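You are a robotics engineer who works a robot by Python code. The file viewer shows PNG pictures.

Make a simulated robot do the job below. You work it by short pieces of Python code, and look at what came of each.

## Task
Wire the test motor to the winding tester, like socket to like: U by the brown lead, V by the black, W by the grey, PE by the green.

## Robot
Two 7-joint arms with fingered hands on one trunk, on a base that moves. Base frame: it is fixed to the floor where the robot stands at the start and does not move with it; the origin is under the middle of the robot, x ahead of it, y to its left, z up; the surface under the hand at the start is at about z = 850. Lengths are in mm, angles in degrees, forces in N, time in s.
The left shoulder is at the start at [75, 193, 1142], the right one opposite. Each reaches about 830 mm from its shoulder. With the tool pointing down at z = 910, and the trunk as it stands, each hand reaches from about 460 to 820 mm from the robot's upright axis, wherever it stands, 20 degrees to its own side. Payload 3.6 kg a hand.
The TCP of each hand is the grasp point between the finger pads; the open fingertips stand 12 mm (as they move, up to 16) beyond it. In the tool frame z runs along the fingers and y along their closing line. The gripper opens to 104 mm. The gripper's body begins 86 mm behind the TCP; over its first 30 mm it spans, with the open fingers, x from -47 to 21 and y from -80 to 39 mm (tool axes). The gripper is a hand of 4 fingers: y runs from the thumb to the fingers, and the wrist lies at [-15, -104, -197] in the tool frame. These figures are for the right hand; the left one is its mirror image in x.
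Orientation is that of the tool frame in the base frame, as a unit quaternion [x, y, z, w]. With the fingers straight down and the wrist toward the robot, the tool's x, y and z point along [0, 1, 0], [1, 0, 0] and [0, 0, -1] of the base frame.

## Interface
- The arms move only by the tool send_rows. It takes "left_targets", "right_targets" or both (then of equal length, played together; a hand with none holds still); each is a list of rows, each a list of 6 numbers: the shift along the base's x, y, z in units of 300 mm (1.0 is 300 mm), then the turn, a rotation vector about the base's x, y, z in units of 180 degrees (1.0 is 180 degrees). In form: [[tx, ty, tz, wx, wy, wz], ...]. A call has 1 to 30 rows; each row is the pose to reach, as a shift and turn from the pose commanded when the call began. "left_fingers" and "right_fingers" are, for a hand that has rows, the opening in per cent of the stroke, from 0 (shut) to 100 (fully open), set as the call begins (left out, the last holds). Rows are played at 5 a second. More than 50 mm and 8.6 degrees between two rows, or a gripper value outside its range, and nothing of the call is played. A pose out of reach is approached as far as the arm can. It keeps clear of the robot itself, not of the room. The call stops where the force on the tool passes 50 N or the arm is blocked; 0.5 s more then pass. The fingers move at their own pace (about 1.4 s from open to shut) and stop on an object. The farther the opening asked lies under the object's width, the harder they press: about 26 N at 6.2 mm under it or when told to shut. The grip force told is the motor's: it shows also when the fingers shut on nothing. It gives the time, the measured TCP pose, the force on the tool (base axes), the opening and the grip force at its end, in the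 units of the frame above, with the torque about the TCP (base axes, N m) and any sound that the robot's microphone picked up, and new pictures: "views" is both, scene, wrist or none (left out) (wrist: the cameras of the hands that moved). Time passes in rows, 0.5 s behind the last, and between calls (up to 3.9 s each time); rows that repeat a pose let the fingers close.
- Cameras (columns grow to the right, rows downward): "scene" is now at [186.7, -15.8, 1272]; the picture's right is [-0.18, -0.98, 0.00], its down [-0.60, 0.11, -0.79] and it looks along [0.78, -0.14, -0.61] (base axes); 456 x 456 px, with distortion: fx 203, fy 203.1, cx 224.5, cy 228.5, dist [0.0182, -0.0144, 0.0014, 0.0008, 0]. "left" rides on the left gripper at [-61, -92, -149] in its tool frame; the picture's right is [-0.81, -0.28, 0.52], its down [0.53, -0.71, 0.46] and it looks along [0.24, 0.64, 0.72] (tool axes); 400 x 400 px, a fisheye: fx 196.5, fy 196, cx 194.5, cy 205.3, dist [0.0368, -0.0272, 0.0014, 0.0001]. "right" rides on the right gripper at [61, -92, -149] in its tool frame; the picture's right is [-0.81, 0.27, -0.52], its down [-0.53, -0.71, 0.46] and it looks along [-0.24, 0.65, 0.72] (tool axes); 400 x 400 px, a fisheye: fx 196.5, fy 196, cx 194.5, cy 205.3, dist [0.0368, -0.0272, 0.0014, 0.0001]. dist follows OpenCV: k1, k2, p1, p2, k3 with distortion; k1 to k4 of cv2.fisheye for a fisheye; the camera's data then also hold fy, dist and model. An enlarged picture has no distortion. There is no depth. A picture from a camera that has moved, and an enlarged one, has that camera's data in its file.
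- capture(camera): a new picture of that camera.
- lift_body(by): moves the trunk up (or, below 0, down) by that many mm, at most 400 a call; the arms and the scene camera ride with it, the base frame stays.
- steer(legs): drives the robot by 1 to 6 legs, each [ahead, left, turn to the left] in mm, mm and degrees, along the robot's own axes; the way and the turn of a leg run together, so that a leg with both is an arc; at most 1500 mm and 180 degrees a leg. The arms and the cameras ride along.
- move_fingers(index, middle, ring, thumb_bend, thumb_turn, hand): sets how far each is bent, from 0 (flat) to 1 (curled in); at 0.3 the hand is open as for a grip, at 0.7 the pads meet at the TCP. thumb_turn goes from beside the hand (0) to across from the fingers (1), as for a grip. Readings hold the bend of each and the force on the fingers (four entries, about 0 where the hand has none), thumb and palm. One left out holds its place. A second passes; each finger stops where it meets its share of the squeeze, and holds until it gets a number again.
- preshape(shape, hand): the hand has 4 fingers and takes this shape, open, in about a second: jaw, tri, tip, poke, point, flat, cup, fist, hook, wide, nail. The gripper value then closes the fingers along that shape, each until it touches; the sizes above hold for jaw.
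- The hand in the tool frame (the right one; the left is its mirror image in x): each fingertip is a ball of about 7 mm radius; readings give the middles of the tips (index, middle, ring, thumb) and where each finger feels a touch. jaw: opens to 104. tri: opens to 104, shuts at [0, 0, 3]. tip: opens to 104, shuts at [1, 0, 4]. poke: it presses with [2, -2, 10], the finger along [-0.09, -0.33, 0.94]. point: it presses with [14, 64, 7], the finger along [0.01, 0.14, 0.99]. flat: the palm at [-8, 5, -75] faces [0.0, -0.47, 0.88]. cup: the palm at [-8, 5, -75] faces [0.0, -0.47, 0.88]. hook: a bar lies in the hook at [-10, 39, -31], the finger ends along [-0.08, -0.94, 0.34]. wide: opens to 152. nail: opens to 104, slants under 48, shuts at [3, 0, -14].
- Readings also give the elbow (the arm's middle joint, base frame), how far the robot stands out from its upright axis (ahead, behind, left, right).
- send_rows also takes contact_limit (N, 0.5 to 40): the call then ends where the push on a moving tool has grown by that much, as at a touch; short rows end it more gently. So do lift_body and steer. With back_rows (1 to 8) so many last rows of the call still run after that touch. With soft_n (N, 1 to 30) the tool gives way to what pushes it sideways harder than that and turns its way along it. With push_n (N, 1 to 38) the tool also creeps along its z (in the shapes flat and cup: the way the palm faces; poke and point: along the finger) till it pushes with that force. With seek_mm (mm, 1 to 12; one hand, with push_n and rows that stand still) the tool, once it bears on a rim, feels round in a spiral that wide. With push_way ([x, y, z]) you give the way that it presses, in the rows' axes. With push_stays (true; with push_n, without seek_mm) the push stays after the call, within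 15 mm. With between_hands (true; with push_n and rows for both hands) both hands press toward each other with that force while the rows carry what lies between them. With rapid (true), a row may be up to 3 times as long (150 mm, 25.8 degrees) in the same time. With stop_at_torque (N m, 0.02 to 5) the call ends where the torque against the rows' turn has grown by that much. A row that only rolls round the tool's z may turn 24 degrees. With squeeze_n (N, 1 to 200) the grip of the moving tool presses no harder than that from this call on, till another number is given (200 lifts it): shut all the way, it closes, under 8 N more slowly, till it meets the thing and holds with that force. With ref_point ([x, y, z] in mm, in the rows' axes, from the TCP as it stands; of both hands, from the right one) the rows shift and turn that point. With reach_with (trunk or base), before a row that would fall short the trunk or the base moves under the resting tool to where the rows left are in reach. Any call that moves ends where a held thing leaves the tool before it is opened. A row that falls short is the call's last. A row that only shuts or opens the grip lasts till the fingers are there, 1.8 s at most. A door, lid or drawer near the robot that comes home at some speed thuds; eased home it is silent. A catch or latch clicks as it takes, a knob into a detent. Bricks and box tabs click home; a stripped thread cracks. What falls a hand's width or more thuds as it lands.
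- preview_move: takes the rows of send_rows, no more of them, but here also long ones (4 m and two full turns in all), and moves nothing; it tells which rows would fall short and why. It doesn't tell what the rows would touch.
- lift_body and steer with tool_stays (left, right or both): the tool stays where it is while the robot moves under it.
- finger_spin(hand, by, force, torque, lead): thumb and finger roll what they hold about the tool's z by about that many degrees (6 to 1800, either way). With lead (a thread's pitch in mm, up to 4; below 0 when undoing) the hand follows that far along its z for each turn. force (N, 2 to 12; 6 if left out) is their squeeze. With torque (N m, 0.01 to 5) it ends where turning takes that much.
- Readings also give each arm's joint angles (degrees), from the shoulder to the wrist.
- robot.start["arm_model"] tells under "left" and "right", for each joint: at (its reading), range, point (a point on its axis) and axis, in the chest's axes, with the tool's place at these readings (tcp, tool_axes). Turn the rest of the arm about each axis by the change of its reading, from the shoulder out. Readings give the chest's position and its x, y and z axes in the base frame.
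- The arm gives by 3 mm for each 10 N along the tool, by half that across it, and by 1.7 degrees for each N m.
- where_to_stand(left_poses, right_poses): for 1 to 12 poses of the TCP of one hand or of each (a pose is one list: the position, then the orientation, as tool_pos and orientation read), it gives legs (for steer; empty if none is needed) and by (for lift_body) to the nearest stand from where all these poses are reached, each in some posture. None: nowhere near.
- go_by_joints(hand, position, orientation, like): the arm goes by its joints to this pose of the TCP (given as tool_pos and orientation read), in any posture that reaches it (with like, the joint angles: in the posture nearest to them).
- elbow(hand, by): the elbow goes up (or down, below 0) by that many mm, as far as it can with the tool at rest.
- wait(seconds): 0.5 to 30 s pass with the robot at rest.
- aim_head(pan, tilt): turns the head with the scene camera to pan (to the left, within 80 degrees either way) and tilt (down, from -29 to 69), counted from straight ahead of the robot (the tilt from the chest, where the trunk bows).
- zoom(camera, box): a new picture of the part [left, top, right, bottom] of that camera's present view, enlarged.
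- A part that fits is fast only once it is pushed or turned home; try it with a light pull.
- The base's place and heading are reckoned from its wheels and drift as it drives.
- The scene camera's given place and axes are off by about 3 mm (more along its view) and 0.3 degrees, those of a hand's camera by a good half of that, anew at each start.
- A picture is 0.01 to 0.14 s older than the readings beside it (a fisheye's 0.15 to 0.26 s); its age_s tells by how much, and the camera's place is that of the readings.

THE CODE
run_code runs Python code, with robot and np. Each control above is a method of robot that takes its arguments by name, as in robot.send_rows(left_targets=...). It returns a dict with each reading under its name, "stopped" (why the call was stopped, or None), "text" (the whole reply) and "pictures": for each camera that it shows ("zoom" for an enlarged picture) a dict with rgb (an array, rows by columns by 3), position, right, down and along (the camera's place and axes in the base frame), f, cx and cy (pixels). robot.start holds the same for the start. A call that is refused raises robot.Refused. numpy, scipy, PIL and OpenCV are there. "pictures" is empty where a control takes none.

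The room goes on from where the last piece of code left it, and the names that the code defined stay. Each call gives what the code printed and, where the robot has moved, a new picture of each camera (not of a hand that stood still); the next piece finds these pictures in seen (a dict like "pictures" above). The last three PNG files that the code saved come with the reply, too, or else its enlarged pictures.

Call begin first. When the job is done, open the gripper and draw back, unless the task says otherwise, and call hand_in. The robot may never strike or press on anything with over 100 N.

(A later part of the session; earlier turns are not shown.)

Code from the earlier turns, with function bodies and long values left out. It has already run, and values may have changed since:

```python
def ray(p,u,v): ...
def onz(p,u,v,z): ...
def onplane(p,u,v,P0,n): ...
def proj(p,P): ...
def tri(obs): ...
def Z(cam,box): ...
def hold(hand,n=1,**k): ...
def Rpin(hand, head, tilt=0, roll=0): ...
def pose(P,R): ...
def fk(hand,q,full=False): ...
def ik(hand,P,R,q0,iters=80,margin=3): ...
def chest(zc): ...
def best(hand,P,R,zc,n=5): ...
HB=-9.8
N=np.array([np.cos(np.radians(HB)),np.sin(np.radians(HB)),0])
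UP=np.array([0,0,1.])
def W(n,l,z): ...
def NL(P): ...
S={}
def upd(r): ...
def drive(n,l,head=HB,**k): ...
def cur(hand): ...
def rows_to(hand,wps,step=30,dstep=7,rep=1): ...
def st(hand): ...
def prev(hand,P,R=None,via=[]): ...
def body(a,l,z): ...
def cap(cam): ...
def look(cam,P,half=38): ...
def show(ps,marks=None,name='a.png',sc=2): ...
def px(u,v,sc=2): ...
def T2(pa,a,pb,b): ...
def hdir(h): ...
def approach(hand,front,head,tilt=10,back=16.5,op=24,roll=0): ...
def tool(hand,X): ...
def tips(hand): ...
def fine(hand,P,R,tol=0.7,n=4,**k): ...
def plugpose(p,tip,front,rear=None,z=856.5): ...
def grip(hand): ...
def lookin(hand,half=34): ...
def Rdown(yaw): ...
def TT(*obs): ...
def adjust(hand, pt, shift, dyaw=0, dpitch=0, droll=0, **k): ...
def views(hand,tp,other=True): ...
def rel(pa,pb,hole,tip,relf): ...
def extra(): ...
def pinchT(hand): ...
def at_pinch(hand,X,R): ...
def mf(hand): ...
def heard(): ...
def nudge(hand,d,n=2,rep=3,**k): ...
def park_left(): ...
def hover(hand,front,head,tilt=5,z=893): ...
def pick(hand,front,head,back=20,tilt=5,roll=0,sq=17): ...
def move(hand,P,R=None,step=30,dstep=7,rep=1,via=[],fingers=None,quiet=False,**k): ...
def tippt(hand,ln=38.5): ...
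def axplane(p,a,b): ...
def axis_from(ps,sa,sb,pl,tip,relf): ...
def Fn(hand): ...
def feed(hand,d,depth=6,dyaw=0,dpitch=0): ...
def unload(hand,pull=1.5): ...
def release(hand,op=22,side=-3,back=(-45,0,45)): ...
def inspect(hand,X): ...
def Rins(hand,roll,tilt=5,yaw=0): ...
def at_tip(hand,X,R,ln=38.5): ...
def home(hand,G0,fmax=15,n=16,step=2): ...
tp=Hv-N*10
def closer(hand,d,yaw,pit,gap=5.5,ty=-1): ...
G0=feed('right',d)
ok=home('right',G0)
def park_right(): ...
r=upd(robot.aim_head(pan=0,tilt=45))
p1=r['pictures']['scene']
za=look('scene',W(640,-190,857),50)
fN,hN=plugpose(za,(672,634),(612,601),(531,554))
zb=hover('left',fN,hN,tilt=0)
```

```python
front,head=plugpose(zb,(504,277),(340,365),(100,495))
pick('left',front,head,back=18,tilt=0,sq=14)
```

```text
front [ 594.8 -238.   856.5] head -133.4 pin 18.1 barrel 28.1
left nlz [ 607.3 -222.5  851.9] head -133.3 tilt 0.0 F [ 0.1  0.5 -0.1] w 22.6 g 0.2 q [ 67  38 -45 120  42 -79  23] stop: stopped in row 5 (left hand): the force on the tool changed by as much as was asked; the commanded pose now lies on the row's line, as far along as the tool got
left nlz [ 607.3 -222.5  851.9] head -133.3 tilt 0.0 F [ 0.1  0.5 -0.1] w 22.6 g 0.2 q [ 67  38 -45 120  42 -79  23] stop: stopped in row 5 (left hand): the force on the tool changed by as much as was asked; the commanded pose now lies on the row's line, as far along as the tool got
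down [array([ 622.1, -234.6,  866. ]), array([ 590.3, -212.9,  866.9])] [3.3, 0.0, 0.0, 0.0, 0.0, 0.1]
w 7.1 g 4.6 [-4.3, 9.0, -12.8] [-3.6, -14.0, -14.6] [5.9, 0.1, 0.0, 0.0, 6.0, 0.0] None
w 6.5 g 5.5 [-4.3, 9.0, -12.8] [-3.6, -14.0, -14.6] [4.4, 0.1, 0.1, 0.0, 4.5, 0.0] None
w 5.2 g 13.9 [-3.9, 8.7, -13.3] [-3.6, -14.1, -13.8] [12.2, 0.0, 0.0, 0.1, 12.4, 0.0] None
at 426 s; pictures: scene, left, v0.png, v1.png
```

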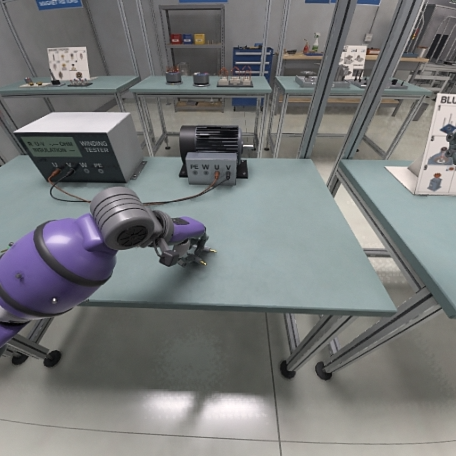

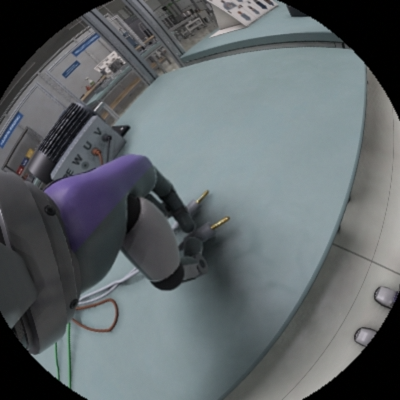

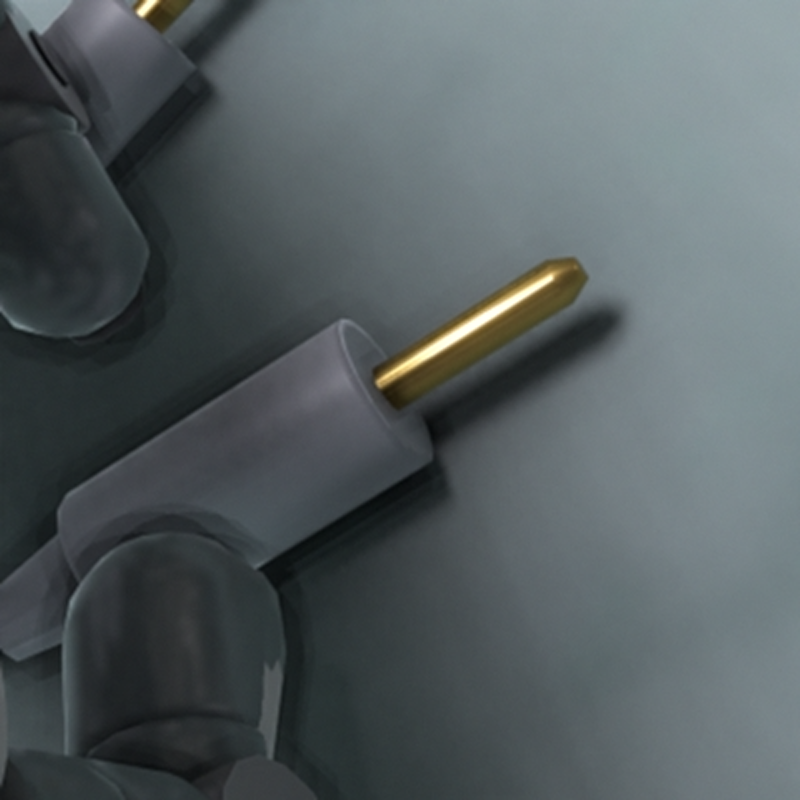

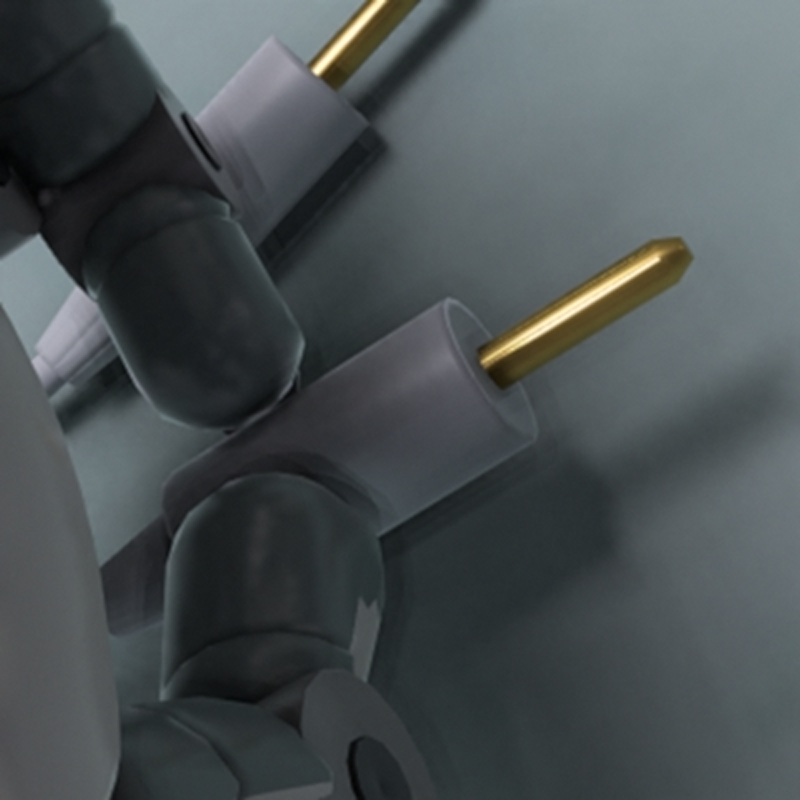

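```python
def setdown(hand,op=22):
    P,R=cur(hand); G=P.copy(); G[2]=858; 
    if P[2]>866: move(hand,G,None,step=6,contact_limit=3,quiet=True)
    if not S['stopped']:
        G[2]=840; move(hand,G,None,step=1.5,contact_limit=2.5)
    upd(hold(hand,5,**{hand+'_fingers':op}))
    P,R=cur(hand); X=P+R@pinchT(hand); move(hand,P+UP*42,None,step=10,quiet=True); return X
P,R=cur('left'); move('left',P+W(-22,28,0),None,step=6); grip('left')
X=setdown('left')
zb=look('left',np.r_[X[:2],856.5]+hdir(head)*18,34); show([zb])
```

```text
left nlz [ 584.4 -194.2  864. ] head -133.3 tilt 0.0 F [-0.3  0.6 -0.2] w 5.2 g 14.1 q [ 64  44 -41 127  45 -79  24] stop: None
w 5.2 g 14.1 [-3.9, 8.7, -13.3] [-3.6, -14.1, -13.8] [12.2, 0.1, 0.1, 0.1, 12.6, 0.0] None
left nlz [ 586.4 -192.7  850.5] head -133.3 tilt -0.0 F [-0.9 -1.   0.5] w 5.3 g 14.0 q [ 62  44 -42 126  44 -77  23] stop: stopped in row 12 (left hand): the force on the tool changed by as much as was asked; the commanded pose now lies on the row's line, as far along as the tool got
at 434 s; pictures: scene, left, v0.png
```

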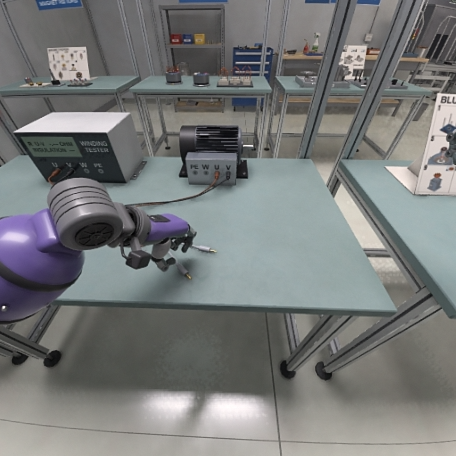

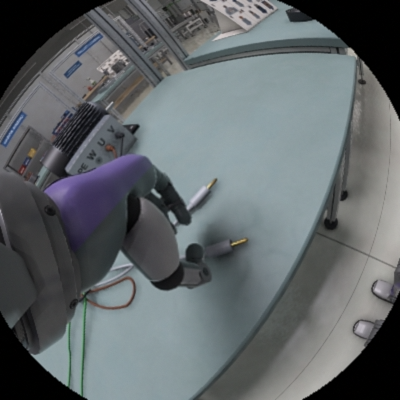

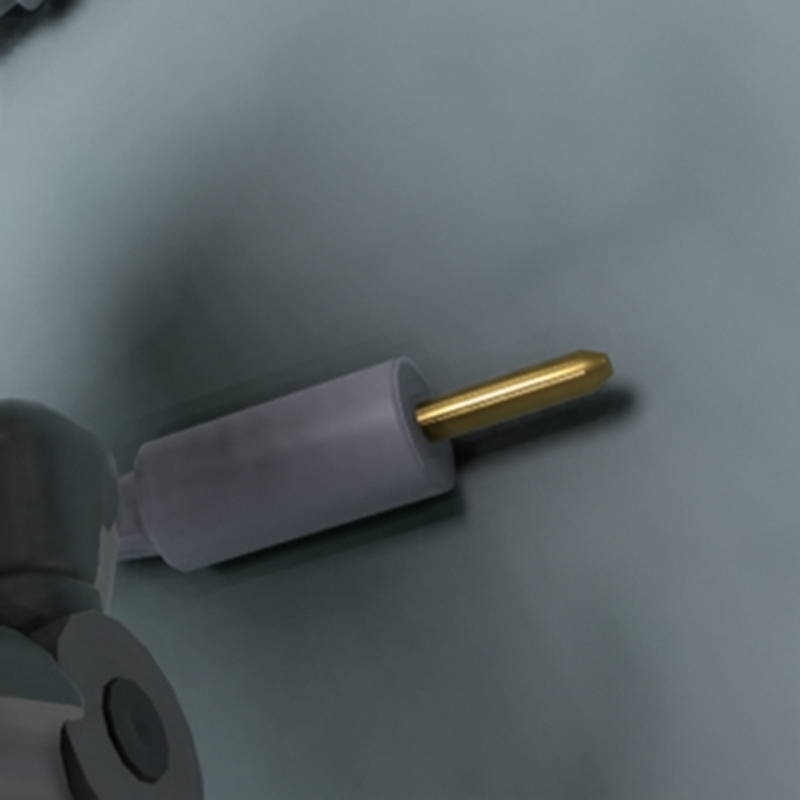

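```python
front,head=plugpose(zb,(612,365),(428,422),(158,507))
pick('left',front,head,back=18,tilt=0,sq=15)
```

```text
front [ 567.7 -208.   856.5] head -145.8 pin 17.9 barrel 28.6
left nlz [ 583.5 -193.9  847. ] head -145.8 tilt -0.0 F [ 1.1 -0.6  0.6] w 23.1 g 0.0 q [ 63  46 -42 122  54 -72   8] stop: None
down [array([ 594. , -208.6,  857.3]), array([ 566.5, -180.4,  858.4])] [2.5, 0.0, 0.0, 0.0, 0.2, 0.0]
w 9.1 g 4.7 [-4.1, 10.0, -14.1] [-2.5, -12.4, -14.8] [6.7, 0.0, 0.0, 0.1, 4.7, 0.1] None
w 9.1 g 5.3 [-4.1, 10.0, -14.1] [-2.5, -12.4, -14.8] [3.6, 0.0, 0.0, 0.1, 3.6, 0.0] None
w 6.5 g 14.7 [-4.9, 9.3, -13.8] [-2.3, -13.0, -14.0] [12.9, 0.1, 0.0, 0.0, 12.6, 0.1] None
at 444 s; pictures: scene, left, v0.png, v1.png
```

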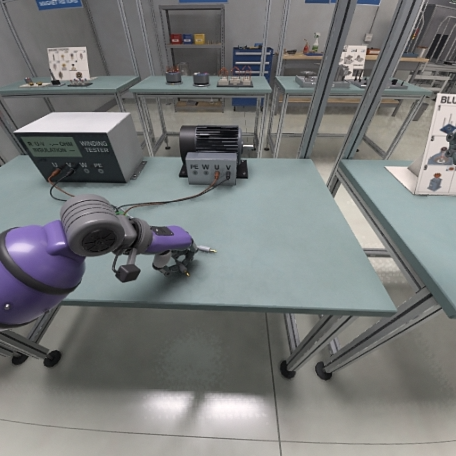

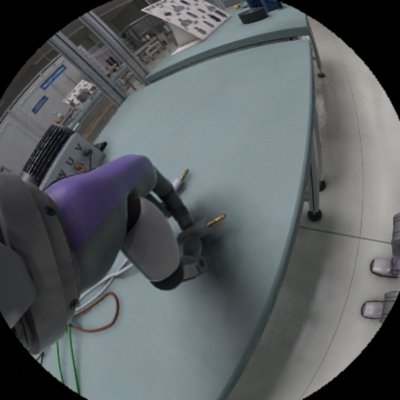

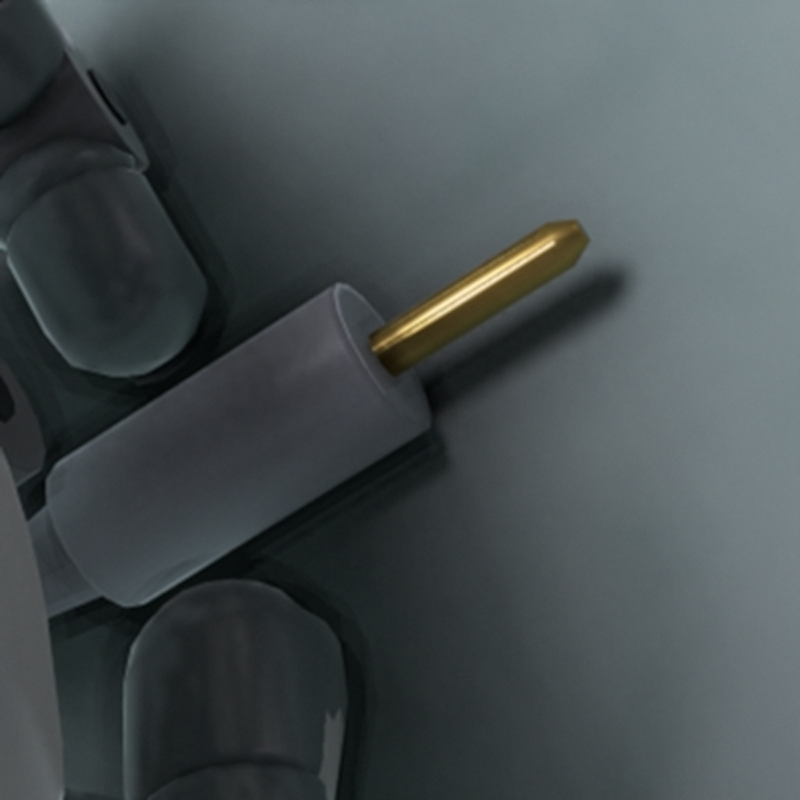

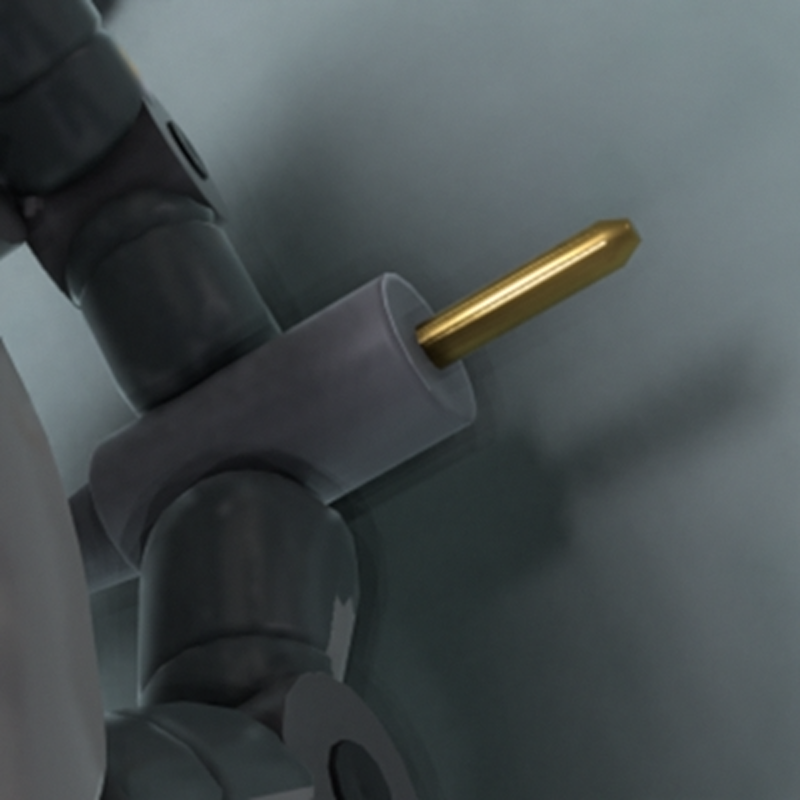

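```python
P,R=cur('left')
move('left',W(640,-160,960),Rpin('left',-75,0),via=[(P+W(10,0,60),None)],step=15,dstep=5); grip('left')
move('left',W(680,-135,970),Rpin('left',HB,0,-15),step=15,dstep=5); grip('left')
r=drive(200,-200,contact_limit=4); r=drive(275,-105,contact_limit=4); grip('left'); st('left')
r=upd(robot.aim_head(pan=10,tilt=45)); p1=r['pictures']['scene']; za=look('scene',W(820,50,857),60); zb=look('left',W(830,60,857),80); show([p1,za,zb])
```

```text
left nlz [ 640.1 -159.1  961.6] head -75.3 tilt -0.2 F [0.1 0.1 0.3] w 5.8 g 14.3 q [  94   36  -57  120   38 -115   81] stop: None
w 5.8 g 14.3 [-5.2, 9.6, -14.4] [-4.5, -13.8, -14.7] [13.5, 0.0, 0.0, 0.0, 13.2, 0.1] None
left nlz [ 681.5 -136.8  969.5] head -9.7 tilt -0.1 F [-0.7 -0.8 -0.4] w 5.8 g 15.0 q [ 125   31  -90   86   80 -111  141] stop: None
w 5.8 g 15.0 [-9.5, 7.5, -13.9] [-4.5, -13.8, -14.7] [14.4, 0.0, 0.1, 0.0, 14.0, 0.0] None
drive -> [ 203.6 -196.5] -9.2 None
drive -> [ 277.2 -111.9] -9.1 None
w 5.8 g 15.0 [-6.1, 7.1, -14.4] [-5.5, -12.6, -15.2] [14.1, 0.0, 0.0, 0.0, 14.0, 0.1] None
left nlz [832.3  61.7 968.6] head -9.8 tilt 0.0 F [ 0.  -0.6  0.3] w 5.8 g 15.0 q [ 125   31  -90   86   80 -111  141] stop: None
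at 460 s; pictures: scene, right, left, v0.png, v1.png, v2.png
```

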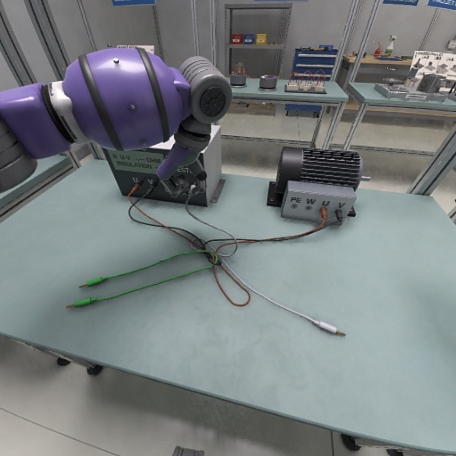

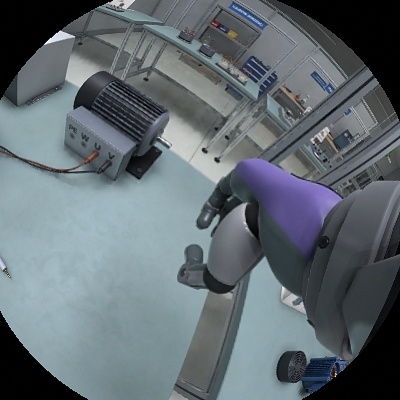

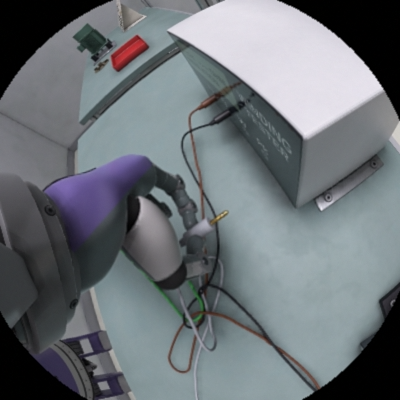

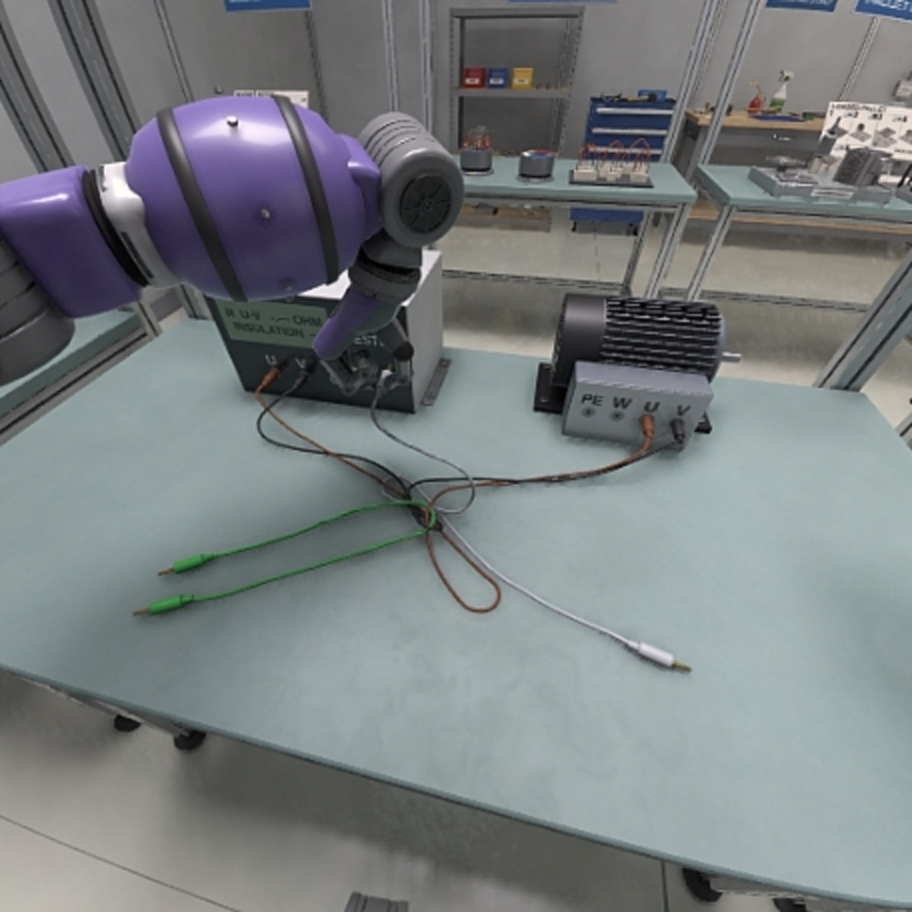

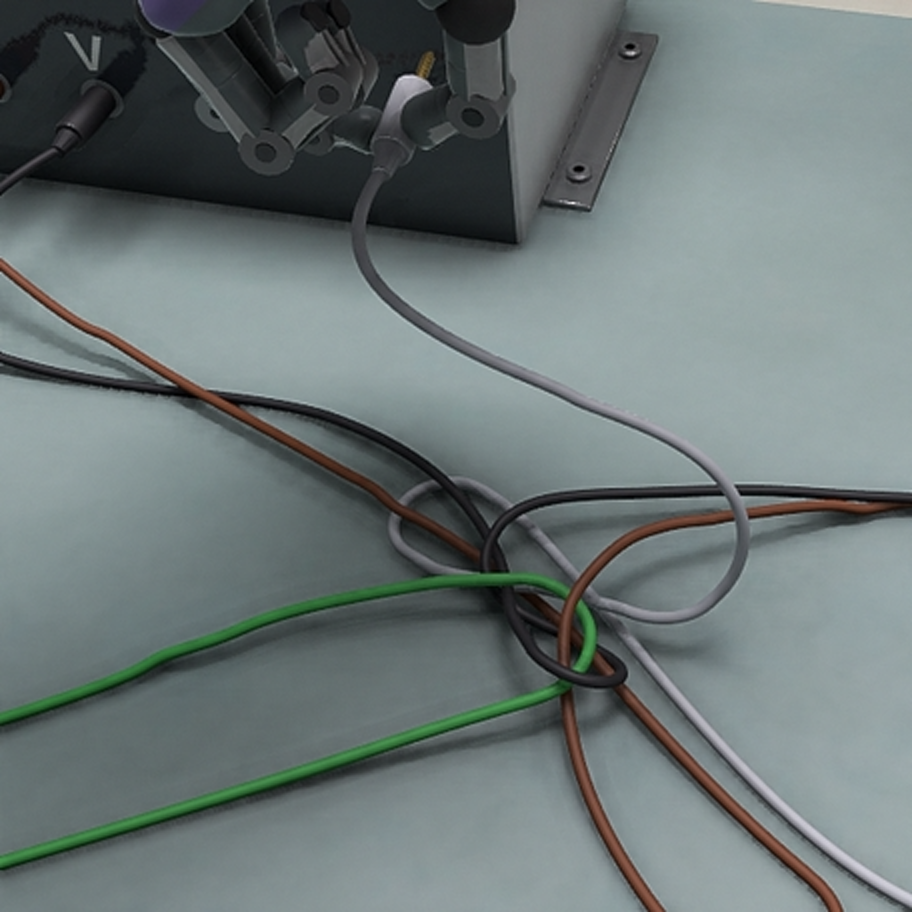

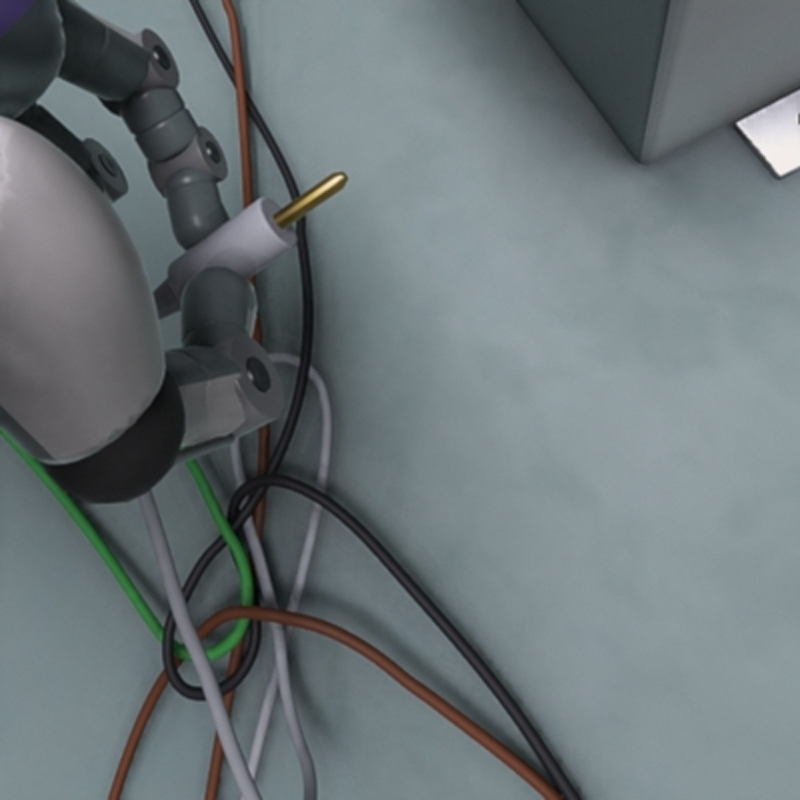

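```python
print('corner',NL(onz(za,*px(520,242),850)),'black',[NL(onz(za,*px(*uv),852)) for uv in [(200,395),(320,412),(420,460)]])
R=Rpin('left',HB,0,-8); G=W(860,58,875)
prev('left',G,R)
move('left',G,R,via=[(W(860,58,930),None)],step=8,dstep=3,contact_limit=3); grip('left')
X=setdown('left'); print(NL(X))
zb=look('left',np.r_[X[:2],856.5],60); show([zb])
```

```text
corner [952.9  60.6 850. ] black [array([837.6, 157.3, 852. ]), array([837.4, 109.2, 852. ]), array([820.6,  64.8, 852. ])]
every row is in reach
left fingertips at the last pose, as now bent (base frame): [[867.0, -81.0, 888.0], [850.0, -81.0, 933.0], [834.0, -80.0, 941.0], [862.0, -101.0, 892.0]]
left nlz [860.   58.7 874.7] head -9.8 tilt 0.2 F [-0.3  0.5 -0.3] w 5.8 g 15.0 q [ 120   22 -103   75   76 -100  141] stop: None
w 5.8 g 15.0 [-4.4, 8.5, -13.8] [-5.2, -13.0, -15.1] [14.3, 0.0, 0.1, 0.0, 14.0, 0.0] None
left nlz [860.5  58.  845.1] head -9.8 tilt 0.2 F [-0.3  0.2  0.1] w 5.6 g 15.1 q [ 119   22 -105   74   75  -97  142] stop: stopped in row 11 (left hand): the force on the tool changed by as much as was asked; the commanded pose now lies on the row's line, as far along as the tool got
[862.7  59.7 860.3]
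at 472 s; pictures: scene, left, v0.png
```

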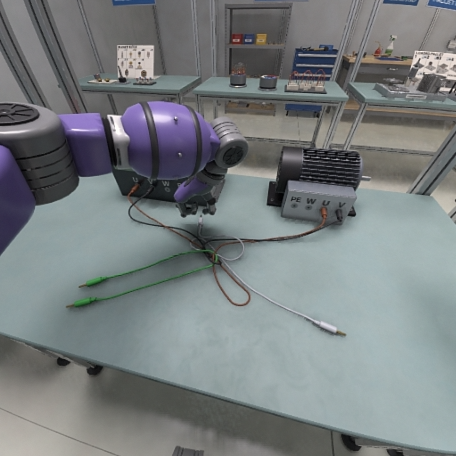

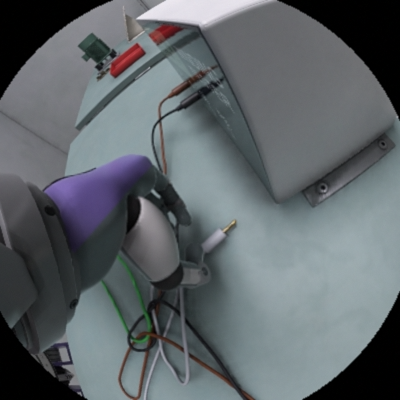

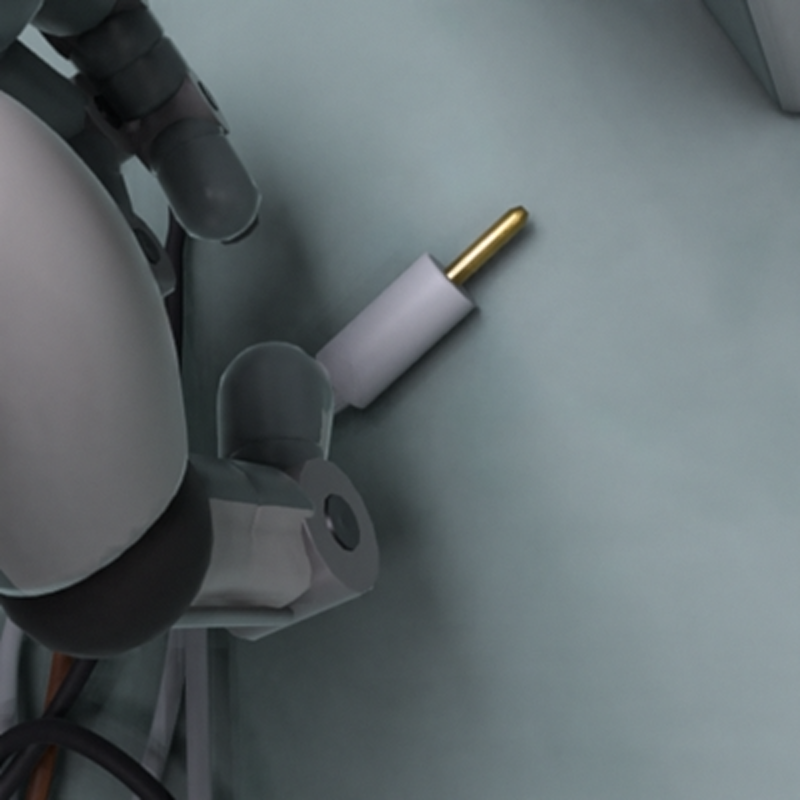

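```python
fG,hG=plugpose(zb,(525,209),(452,281),(338,383))
P,R=cur('left'); move('left',P+W(-50,30,110),Rpin('left',HB-40,0,-10),dstep=5)
park_left()
r=drive(285,230)
move('right',body(520,-200,1010),Rpin('right',30,5),dstep=6)
r=upd(robot.aim_head(pan=-10,tilt=45)); p1=r['pictures']['scene']; za=look('scene',W(870,100,857),50); show([p1,za])
```

```text
front [880.9  65.7 856.5] head 3.5 pin 18.3 barrel 28.1
left nlz [812.2  87.7 997.9] head -49.5 tilt -0.4 F [ 0.7 -0.4 -0.8] w 22.4 g 0.1 q [ 137   42 -100  104   77  -98  109] stop: None
left nlz [ 747.9  275.6 1088.9] head -99.3 tilt -0.0 F [-0.1 -0.1 -0.3] w 22.4 g 0.1 q [143  84 -88 112  84 -80  28] stop: None
drive -> [287.1 227.2] -9.6 None
right nlz [ 806.7   29.4 1008.3] head 29.7 tilt 4.9 F [ 0.1  0.5 -0.1] w 20.5 g 0.0 q [ 139   46 -102  117 -112  101  -60] stop: None
at 485 s; pictures: scene, right, left, v0.png, v1.png
```

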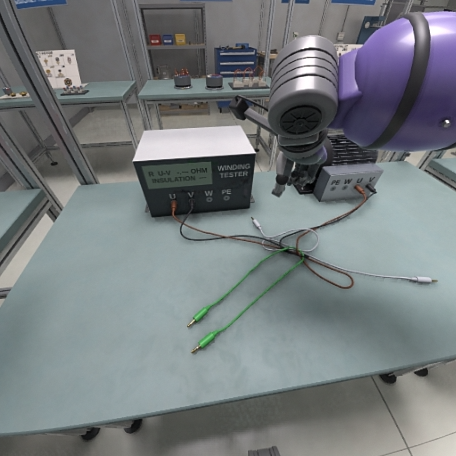

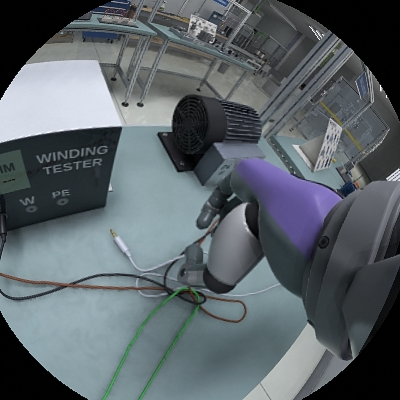

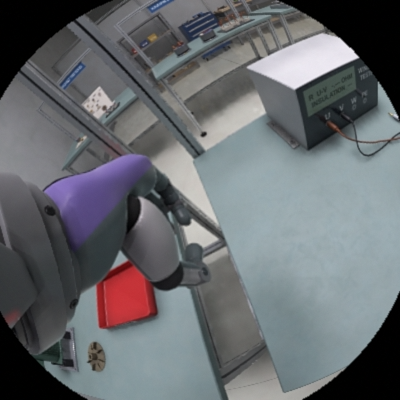

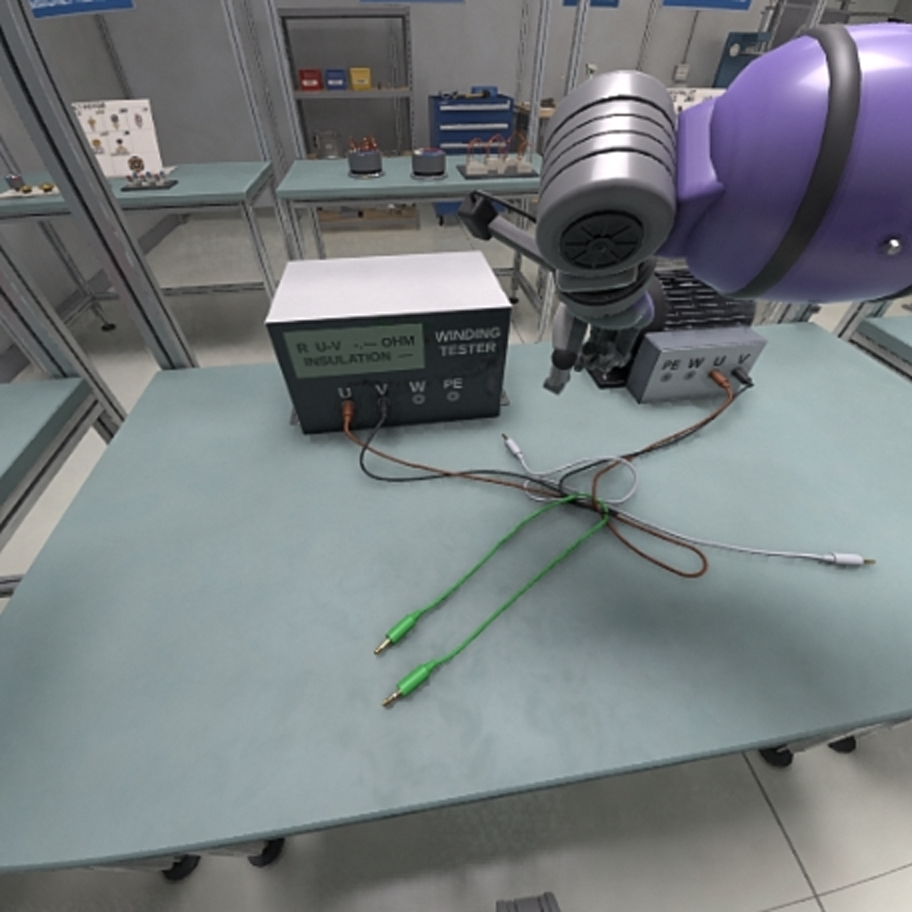

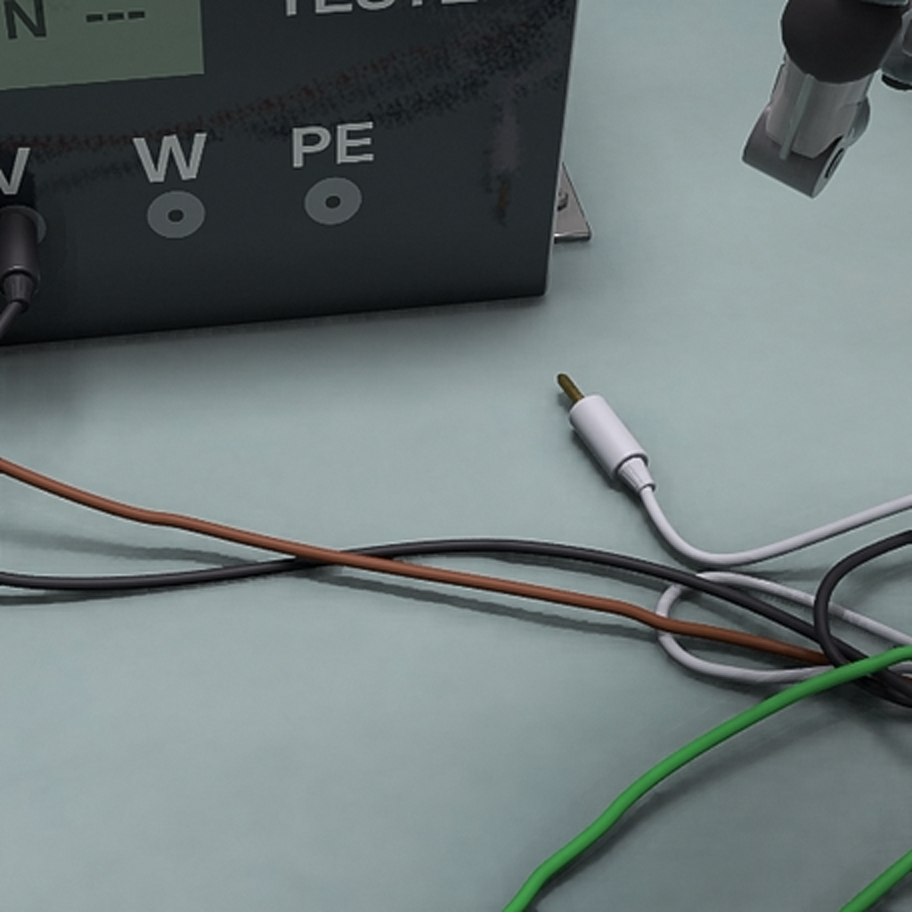

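```python
fG,hG=plugpose(za,(561,375),(586,412),(631,469))
Wt=onz(za,*px(176,215),899.3); print('W',NL(Wt),'PE',NL(onz(za,*px(333,201),899.3)),'corner',NL(onz(za,*px(545,294),850)))
R=Rpin('right',hG,5); G=at_pinch('right',fG-hdir(hG)*20,R); print('camera at pick',NL(G+R@np.array([61,-92,-149])))
zb=hover('right',fG,hG); show([zb])
```

```text
front [885.   52.5 856.5] head 2.4 pin 19.0 barrel 28.5
W [954.3 174.9 899.3] PE [953.1 123.5 899.3] corner [952.9  47.7 850. ]
camera at pick [891.7 147.1 995.6]
right nlz [861.4  47.5 894.3] head 2.5 tilt 4.7 F [-0.3  1.1  0. ] w 23.3 g 0.0 q [ 126   28 -110   90 -111   99  -38] stop: None
at 487 s; pictures: scene, right, v0.png
```

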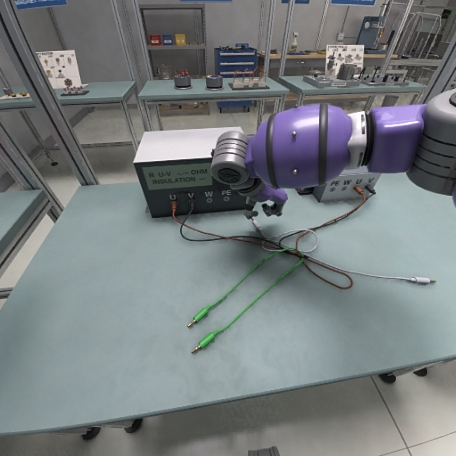

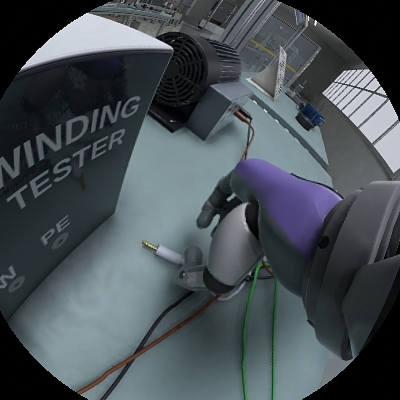

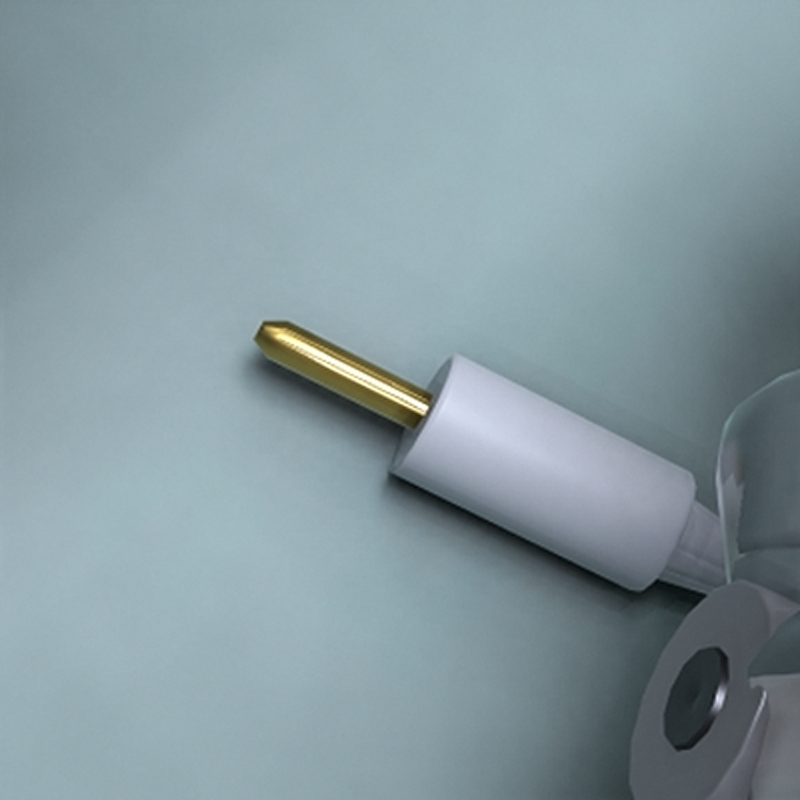

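```python
front,head=plugpose(zb,(253,334),(423,412),(667,533))
pick('right',front,head,back=19.5,tilt=5)
assert S['right_width']>3
P,R=cur('right'); R=Rins('right',16,yaw=-1.5)
move('right',W(860,60,925),R,via=[(P+W(0,0,40),None)],step=12,dstep=4,contact_limit=4)
r=drive(287,335,contact_limit=4)
Hv=Wt.copy(); Hv[2]=898
R=Rins('right',16,yaw=-1.5); G=at_tip('right',Hv+W(-26,4,3),R)
move('right',G,R,via=[(G+W(-12,-4,25),R)],step=6,contact_limit=3)
def sidecam(o,Hv):
    hl=NL(Hv)[1]; s=1 if o=='left' else -1
    move(o,W(845,hl+s*265,950),Rdown(HB-s*60),via=[(W(790,hl+s*400,1060),Rdown(HB-s*40))],dstep=6,fingers=10)
sidecam('left',Hv)
tp=Hv-N*10
zs,zw,zl=views('right',tp)
```

```text
front [882.6  56.1 856.5] head 3.9 pin 17.9 barrel 27.2
right nlz [862.6  51.6 847.5] head 4.2 tilt 5.2 F [-0.7 -0.2 -1.6] w 23.3 g 0.1 q [ 121   26 -112   89 -115   95  -36] stop: None
down [array([868.4,  34.4, 857.3]), array([859.3,  71.1, 858.5])] [1.6, 0.0, 0.0, 0.0, 1.6, 0.1]
w 9.2 g 5.0 [2.7, 9.9, -13.6] [3.1, -12.6, -16.1] [6.7, 0.0, 0.0, 0.0, 4.9, 0.0] None
w 8.5 g 4.9 [2.7, 9.9, -13.6] [2.0, -13.6, -15.8] [3.8, 0.0, 0.0, 0.0, 3.7, 0.1] None
w 5.1 g 17.1 [7.0, 8.7, -13.0] [1.7, -12.2, -15.2] [15.0, 0.0, 0.0, 0.0, 15.0, 0.0] None
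right nlz [858.8  58.5 925.2] head -12.6 tilt 4.9 F [ 0.7  0.3 -0.4] w 5.3 g 17.4 q [ 126   32 -100   88 -100   99  -32] stop: None
drive -> [284.9 332.3] -9.5 None
right nlz [887.7 183.9 886.3] head -13.0 tilt 4.8 F [ 0.7 -0.3  0.2] w 5.3 g 17.7 q [ 121   26 -101   77 -102   95  -35] stop: None
left nlz [844.5 438.  948.3] head -159.6 tilt 0.1 F [-0.2 -0.1  1.1] w 10.6 g 0.0 q [122  47 -94  96 100 -52 -14] stop: None
at 510 s; pictures: scene, right, left, v0.png, v1.png, v2.png
```

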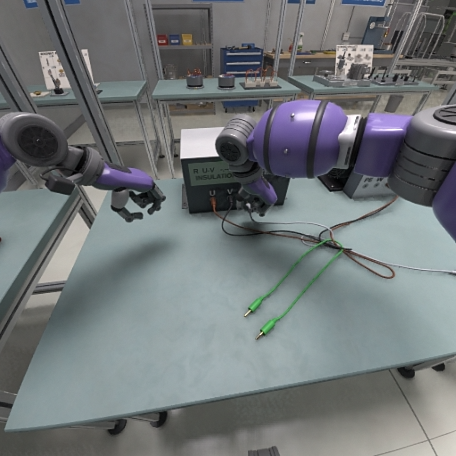

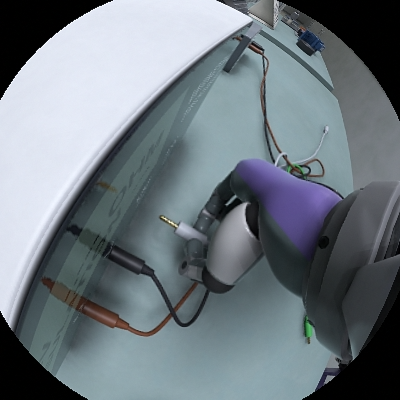

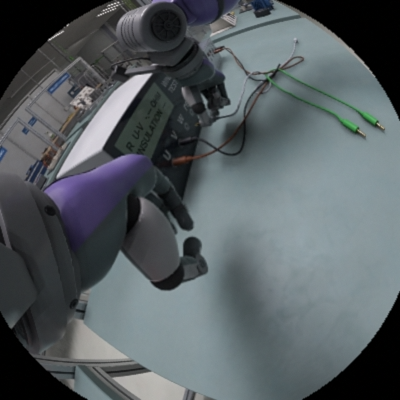

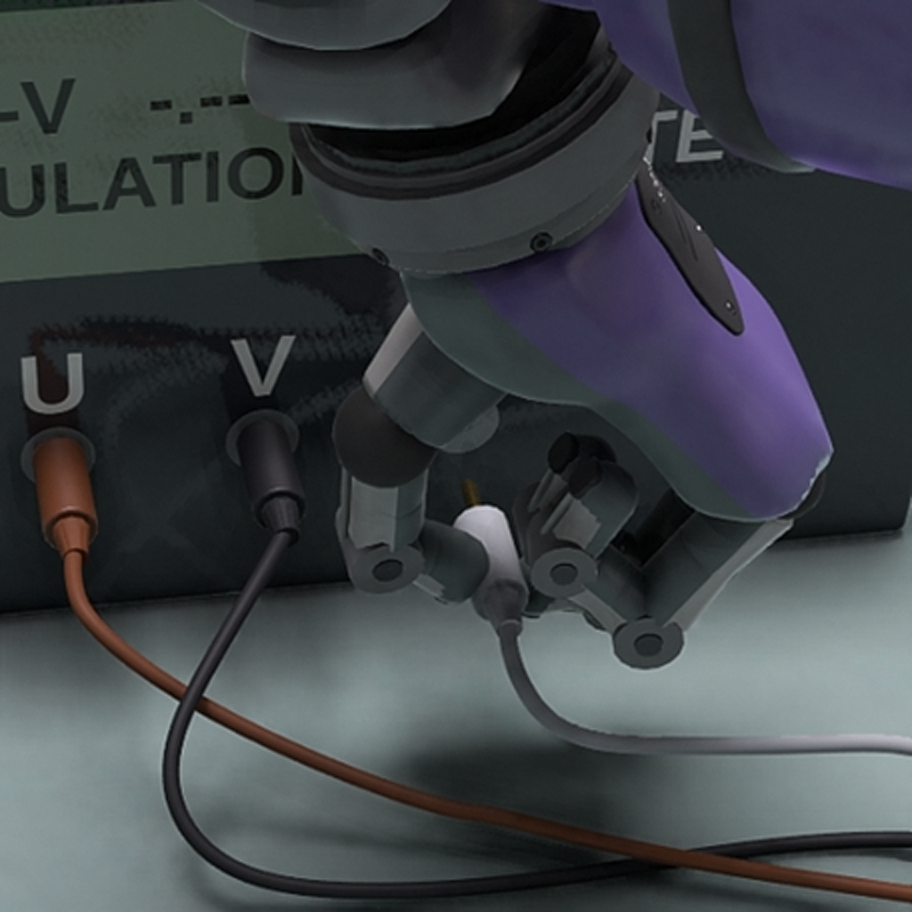

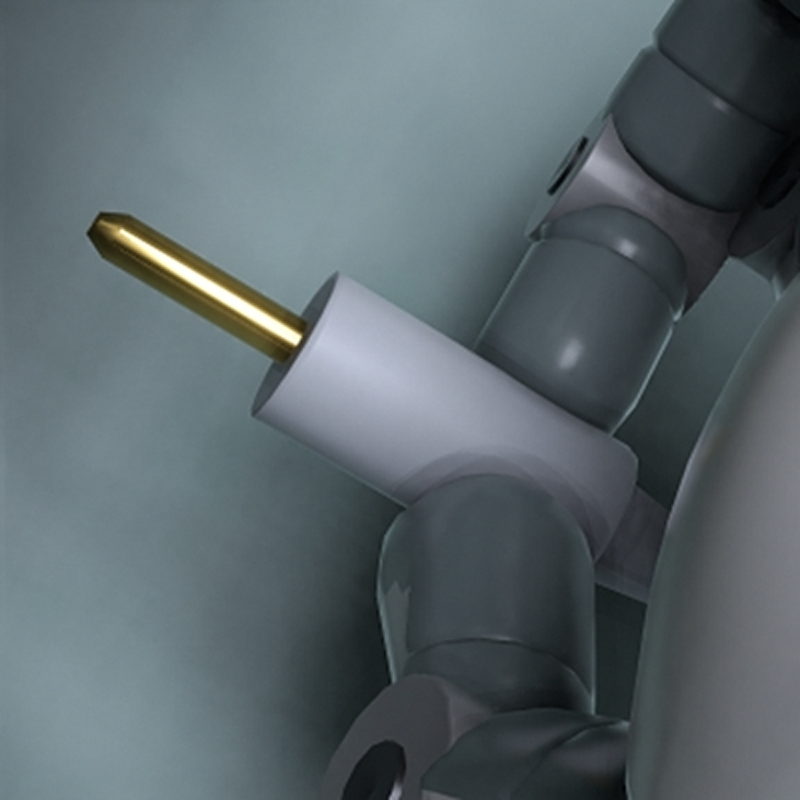

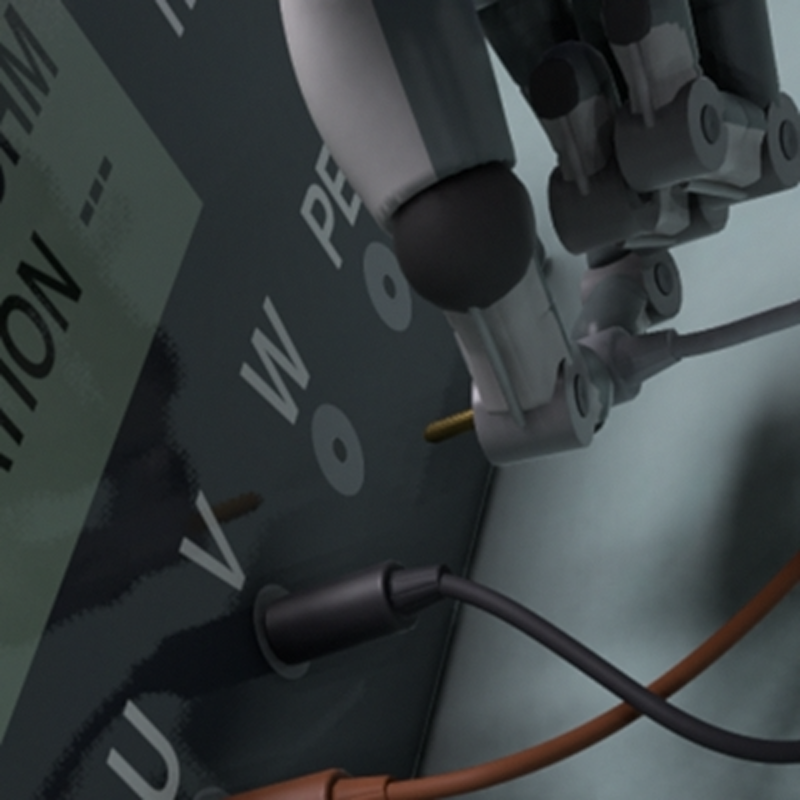

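```python
d,yaw,pit=rel(zs,zl,[(463,423),(339,451)],[(468,479),(425,435)],[(509,627),(676,346)])
closer('right',d,yaw,pit)
zs,zw,zl=views('right',tp)
```

```text
hole [953.4 169.6 898.4] hole-tip [21.2 -4.   1.2] yaw -4.8 pitch -0.8 len 56.8 [1.4, 1.4] [1.5, 1.5] [1.3, 1.3]
right nlz [902.6 177.5 888.3] head -9.9 tilt 5.2 F [-0.   0.2 -0.5] w 5.8 g 16.8 q [ 122   26 -101   74 -103   93  -40] stop: None
w 5.8 g 16.8 [3.8, 9.2, -14.0] [4.5, -12.7, -15.3] [16.8, 0.1, 0.0, 0.0, 16.4, 0.0] None
at 512 s; pictures: scene, right, v0.png, v1.png, v2.png
```

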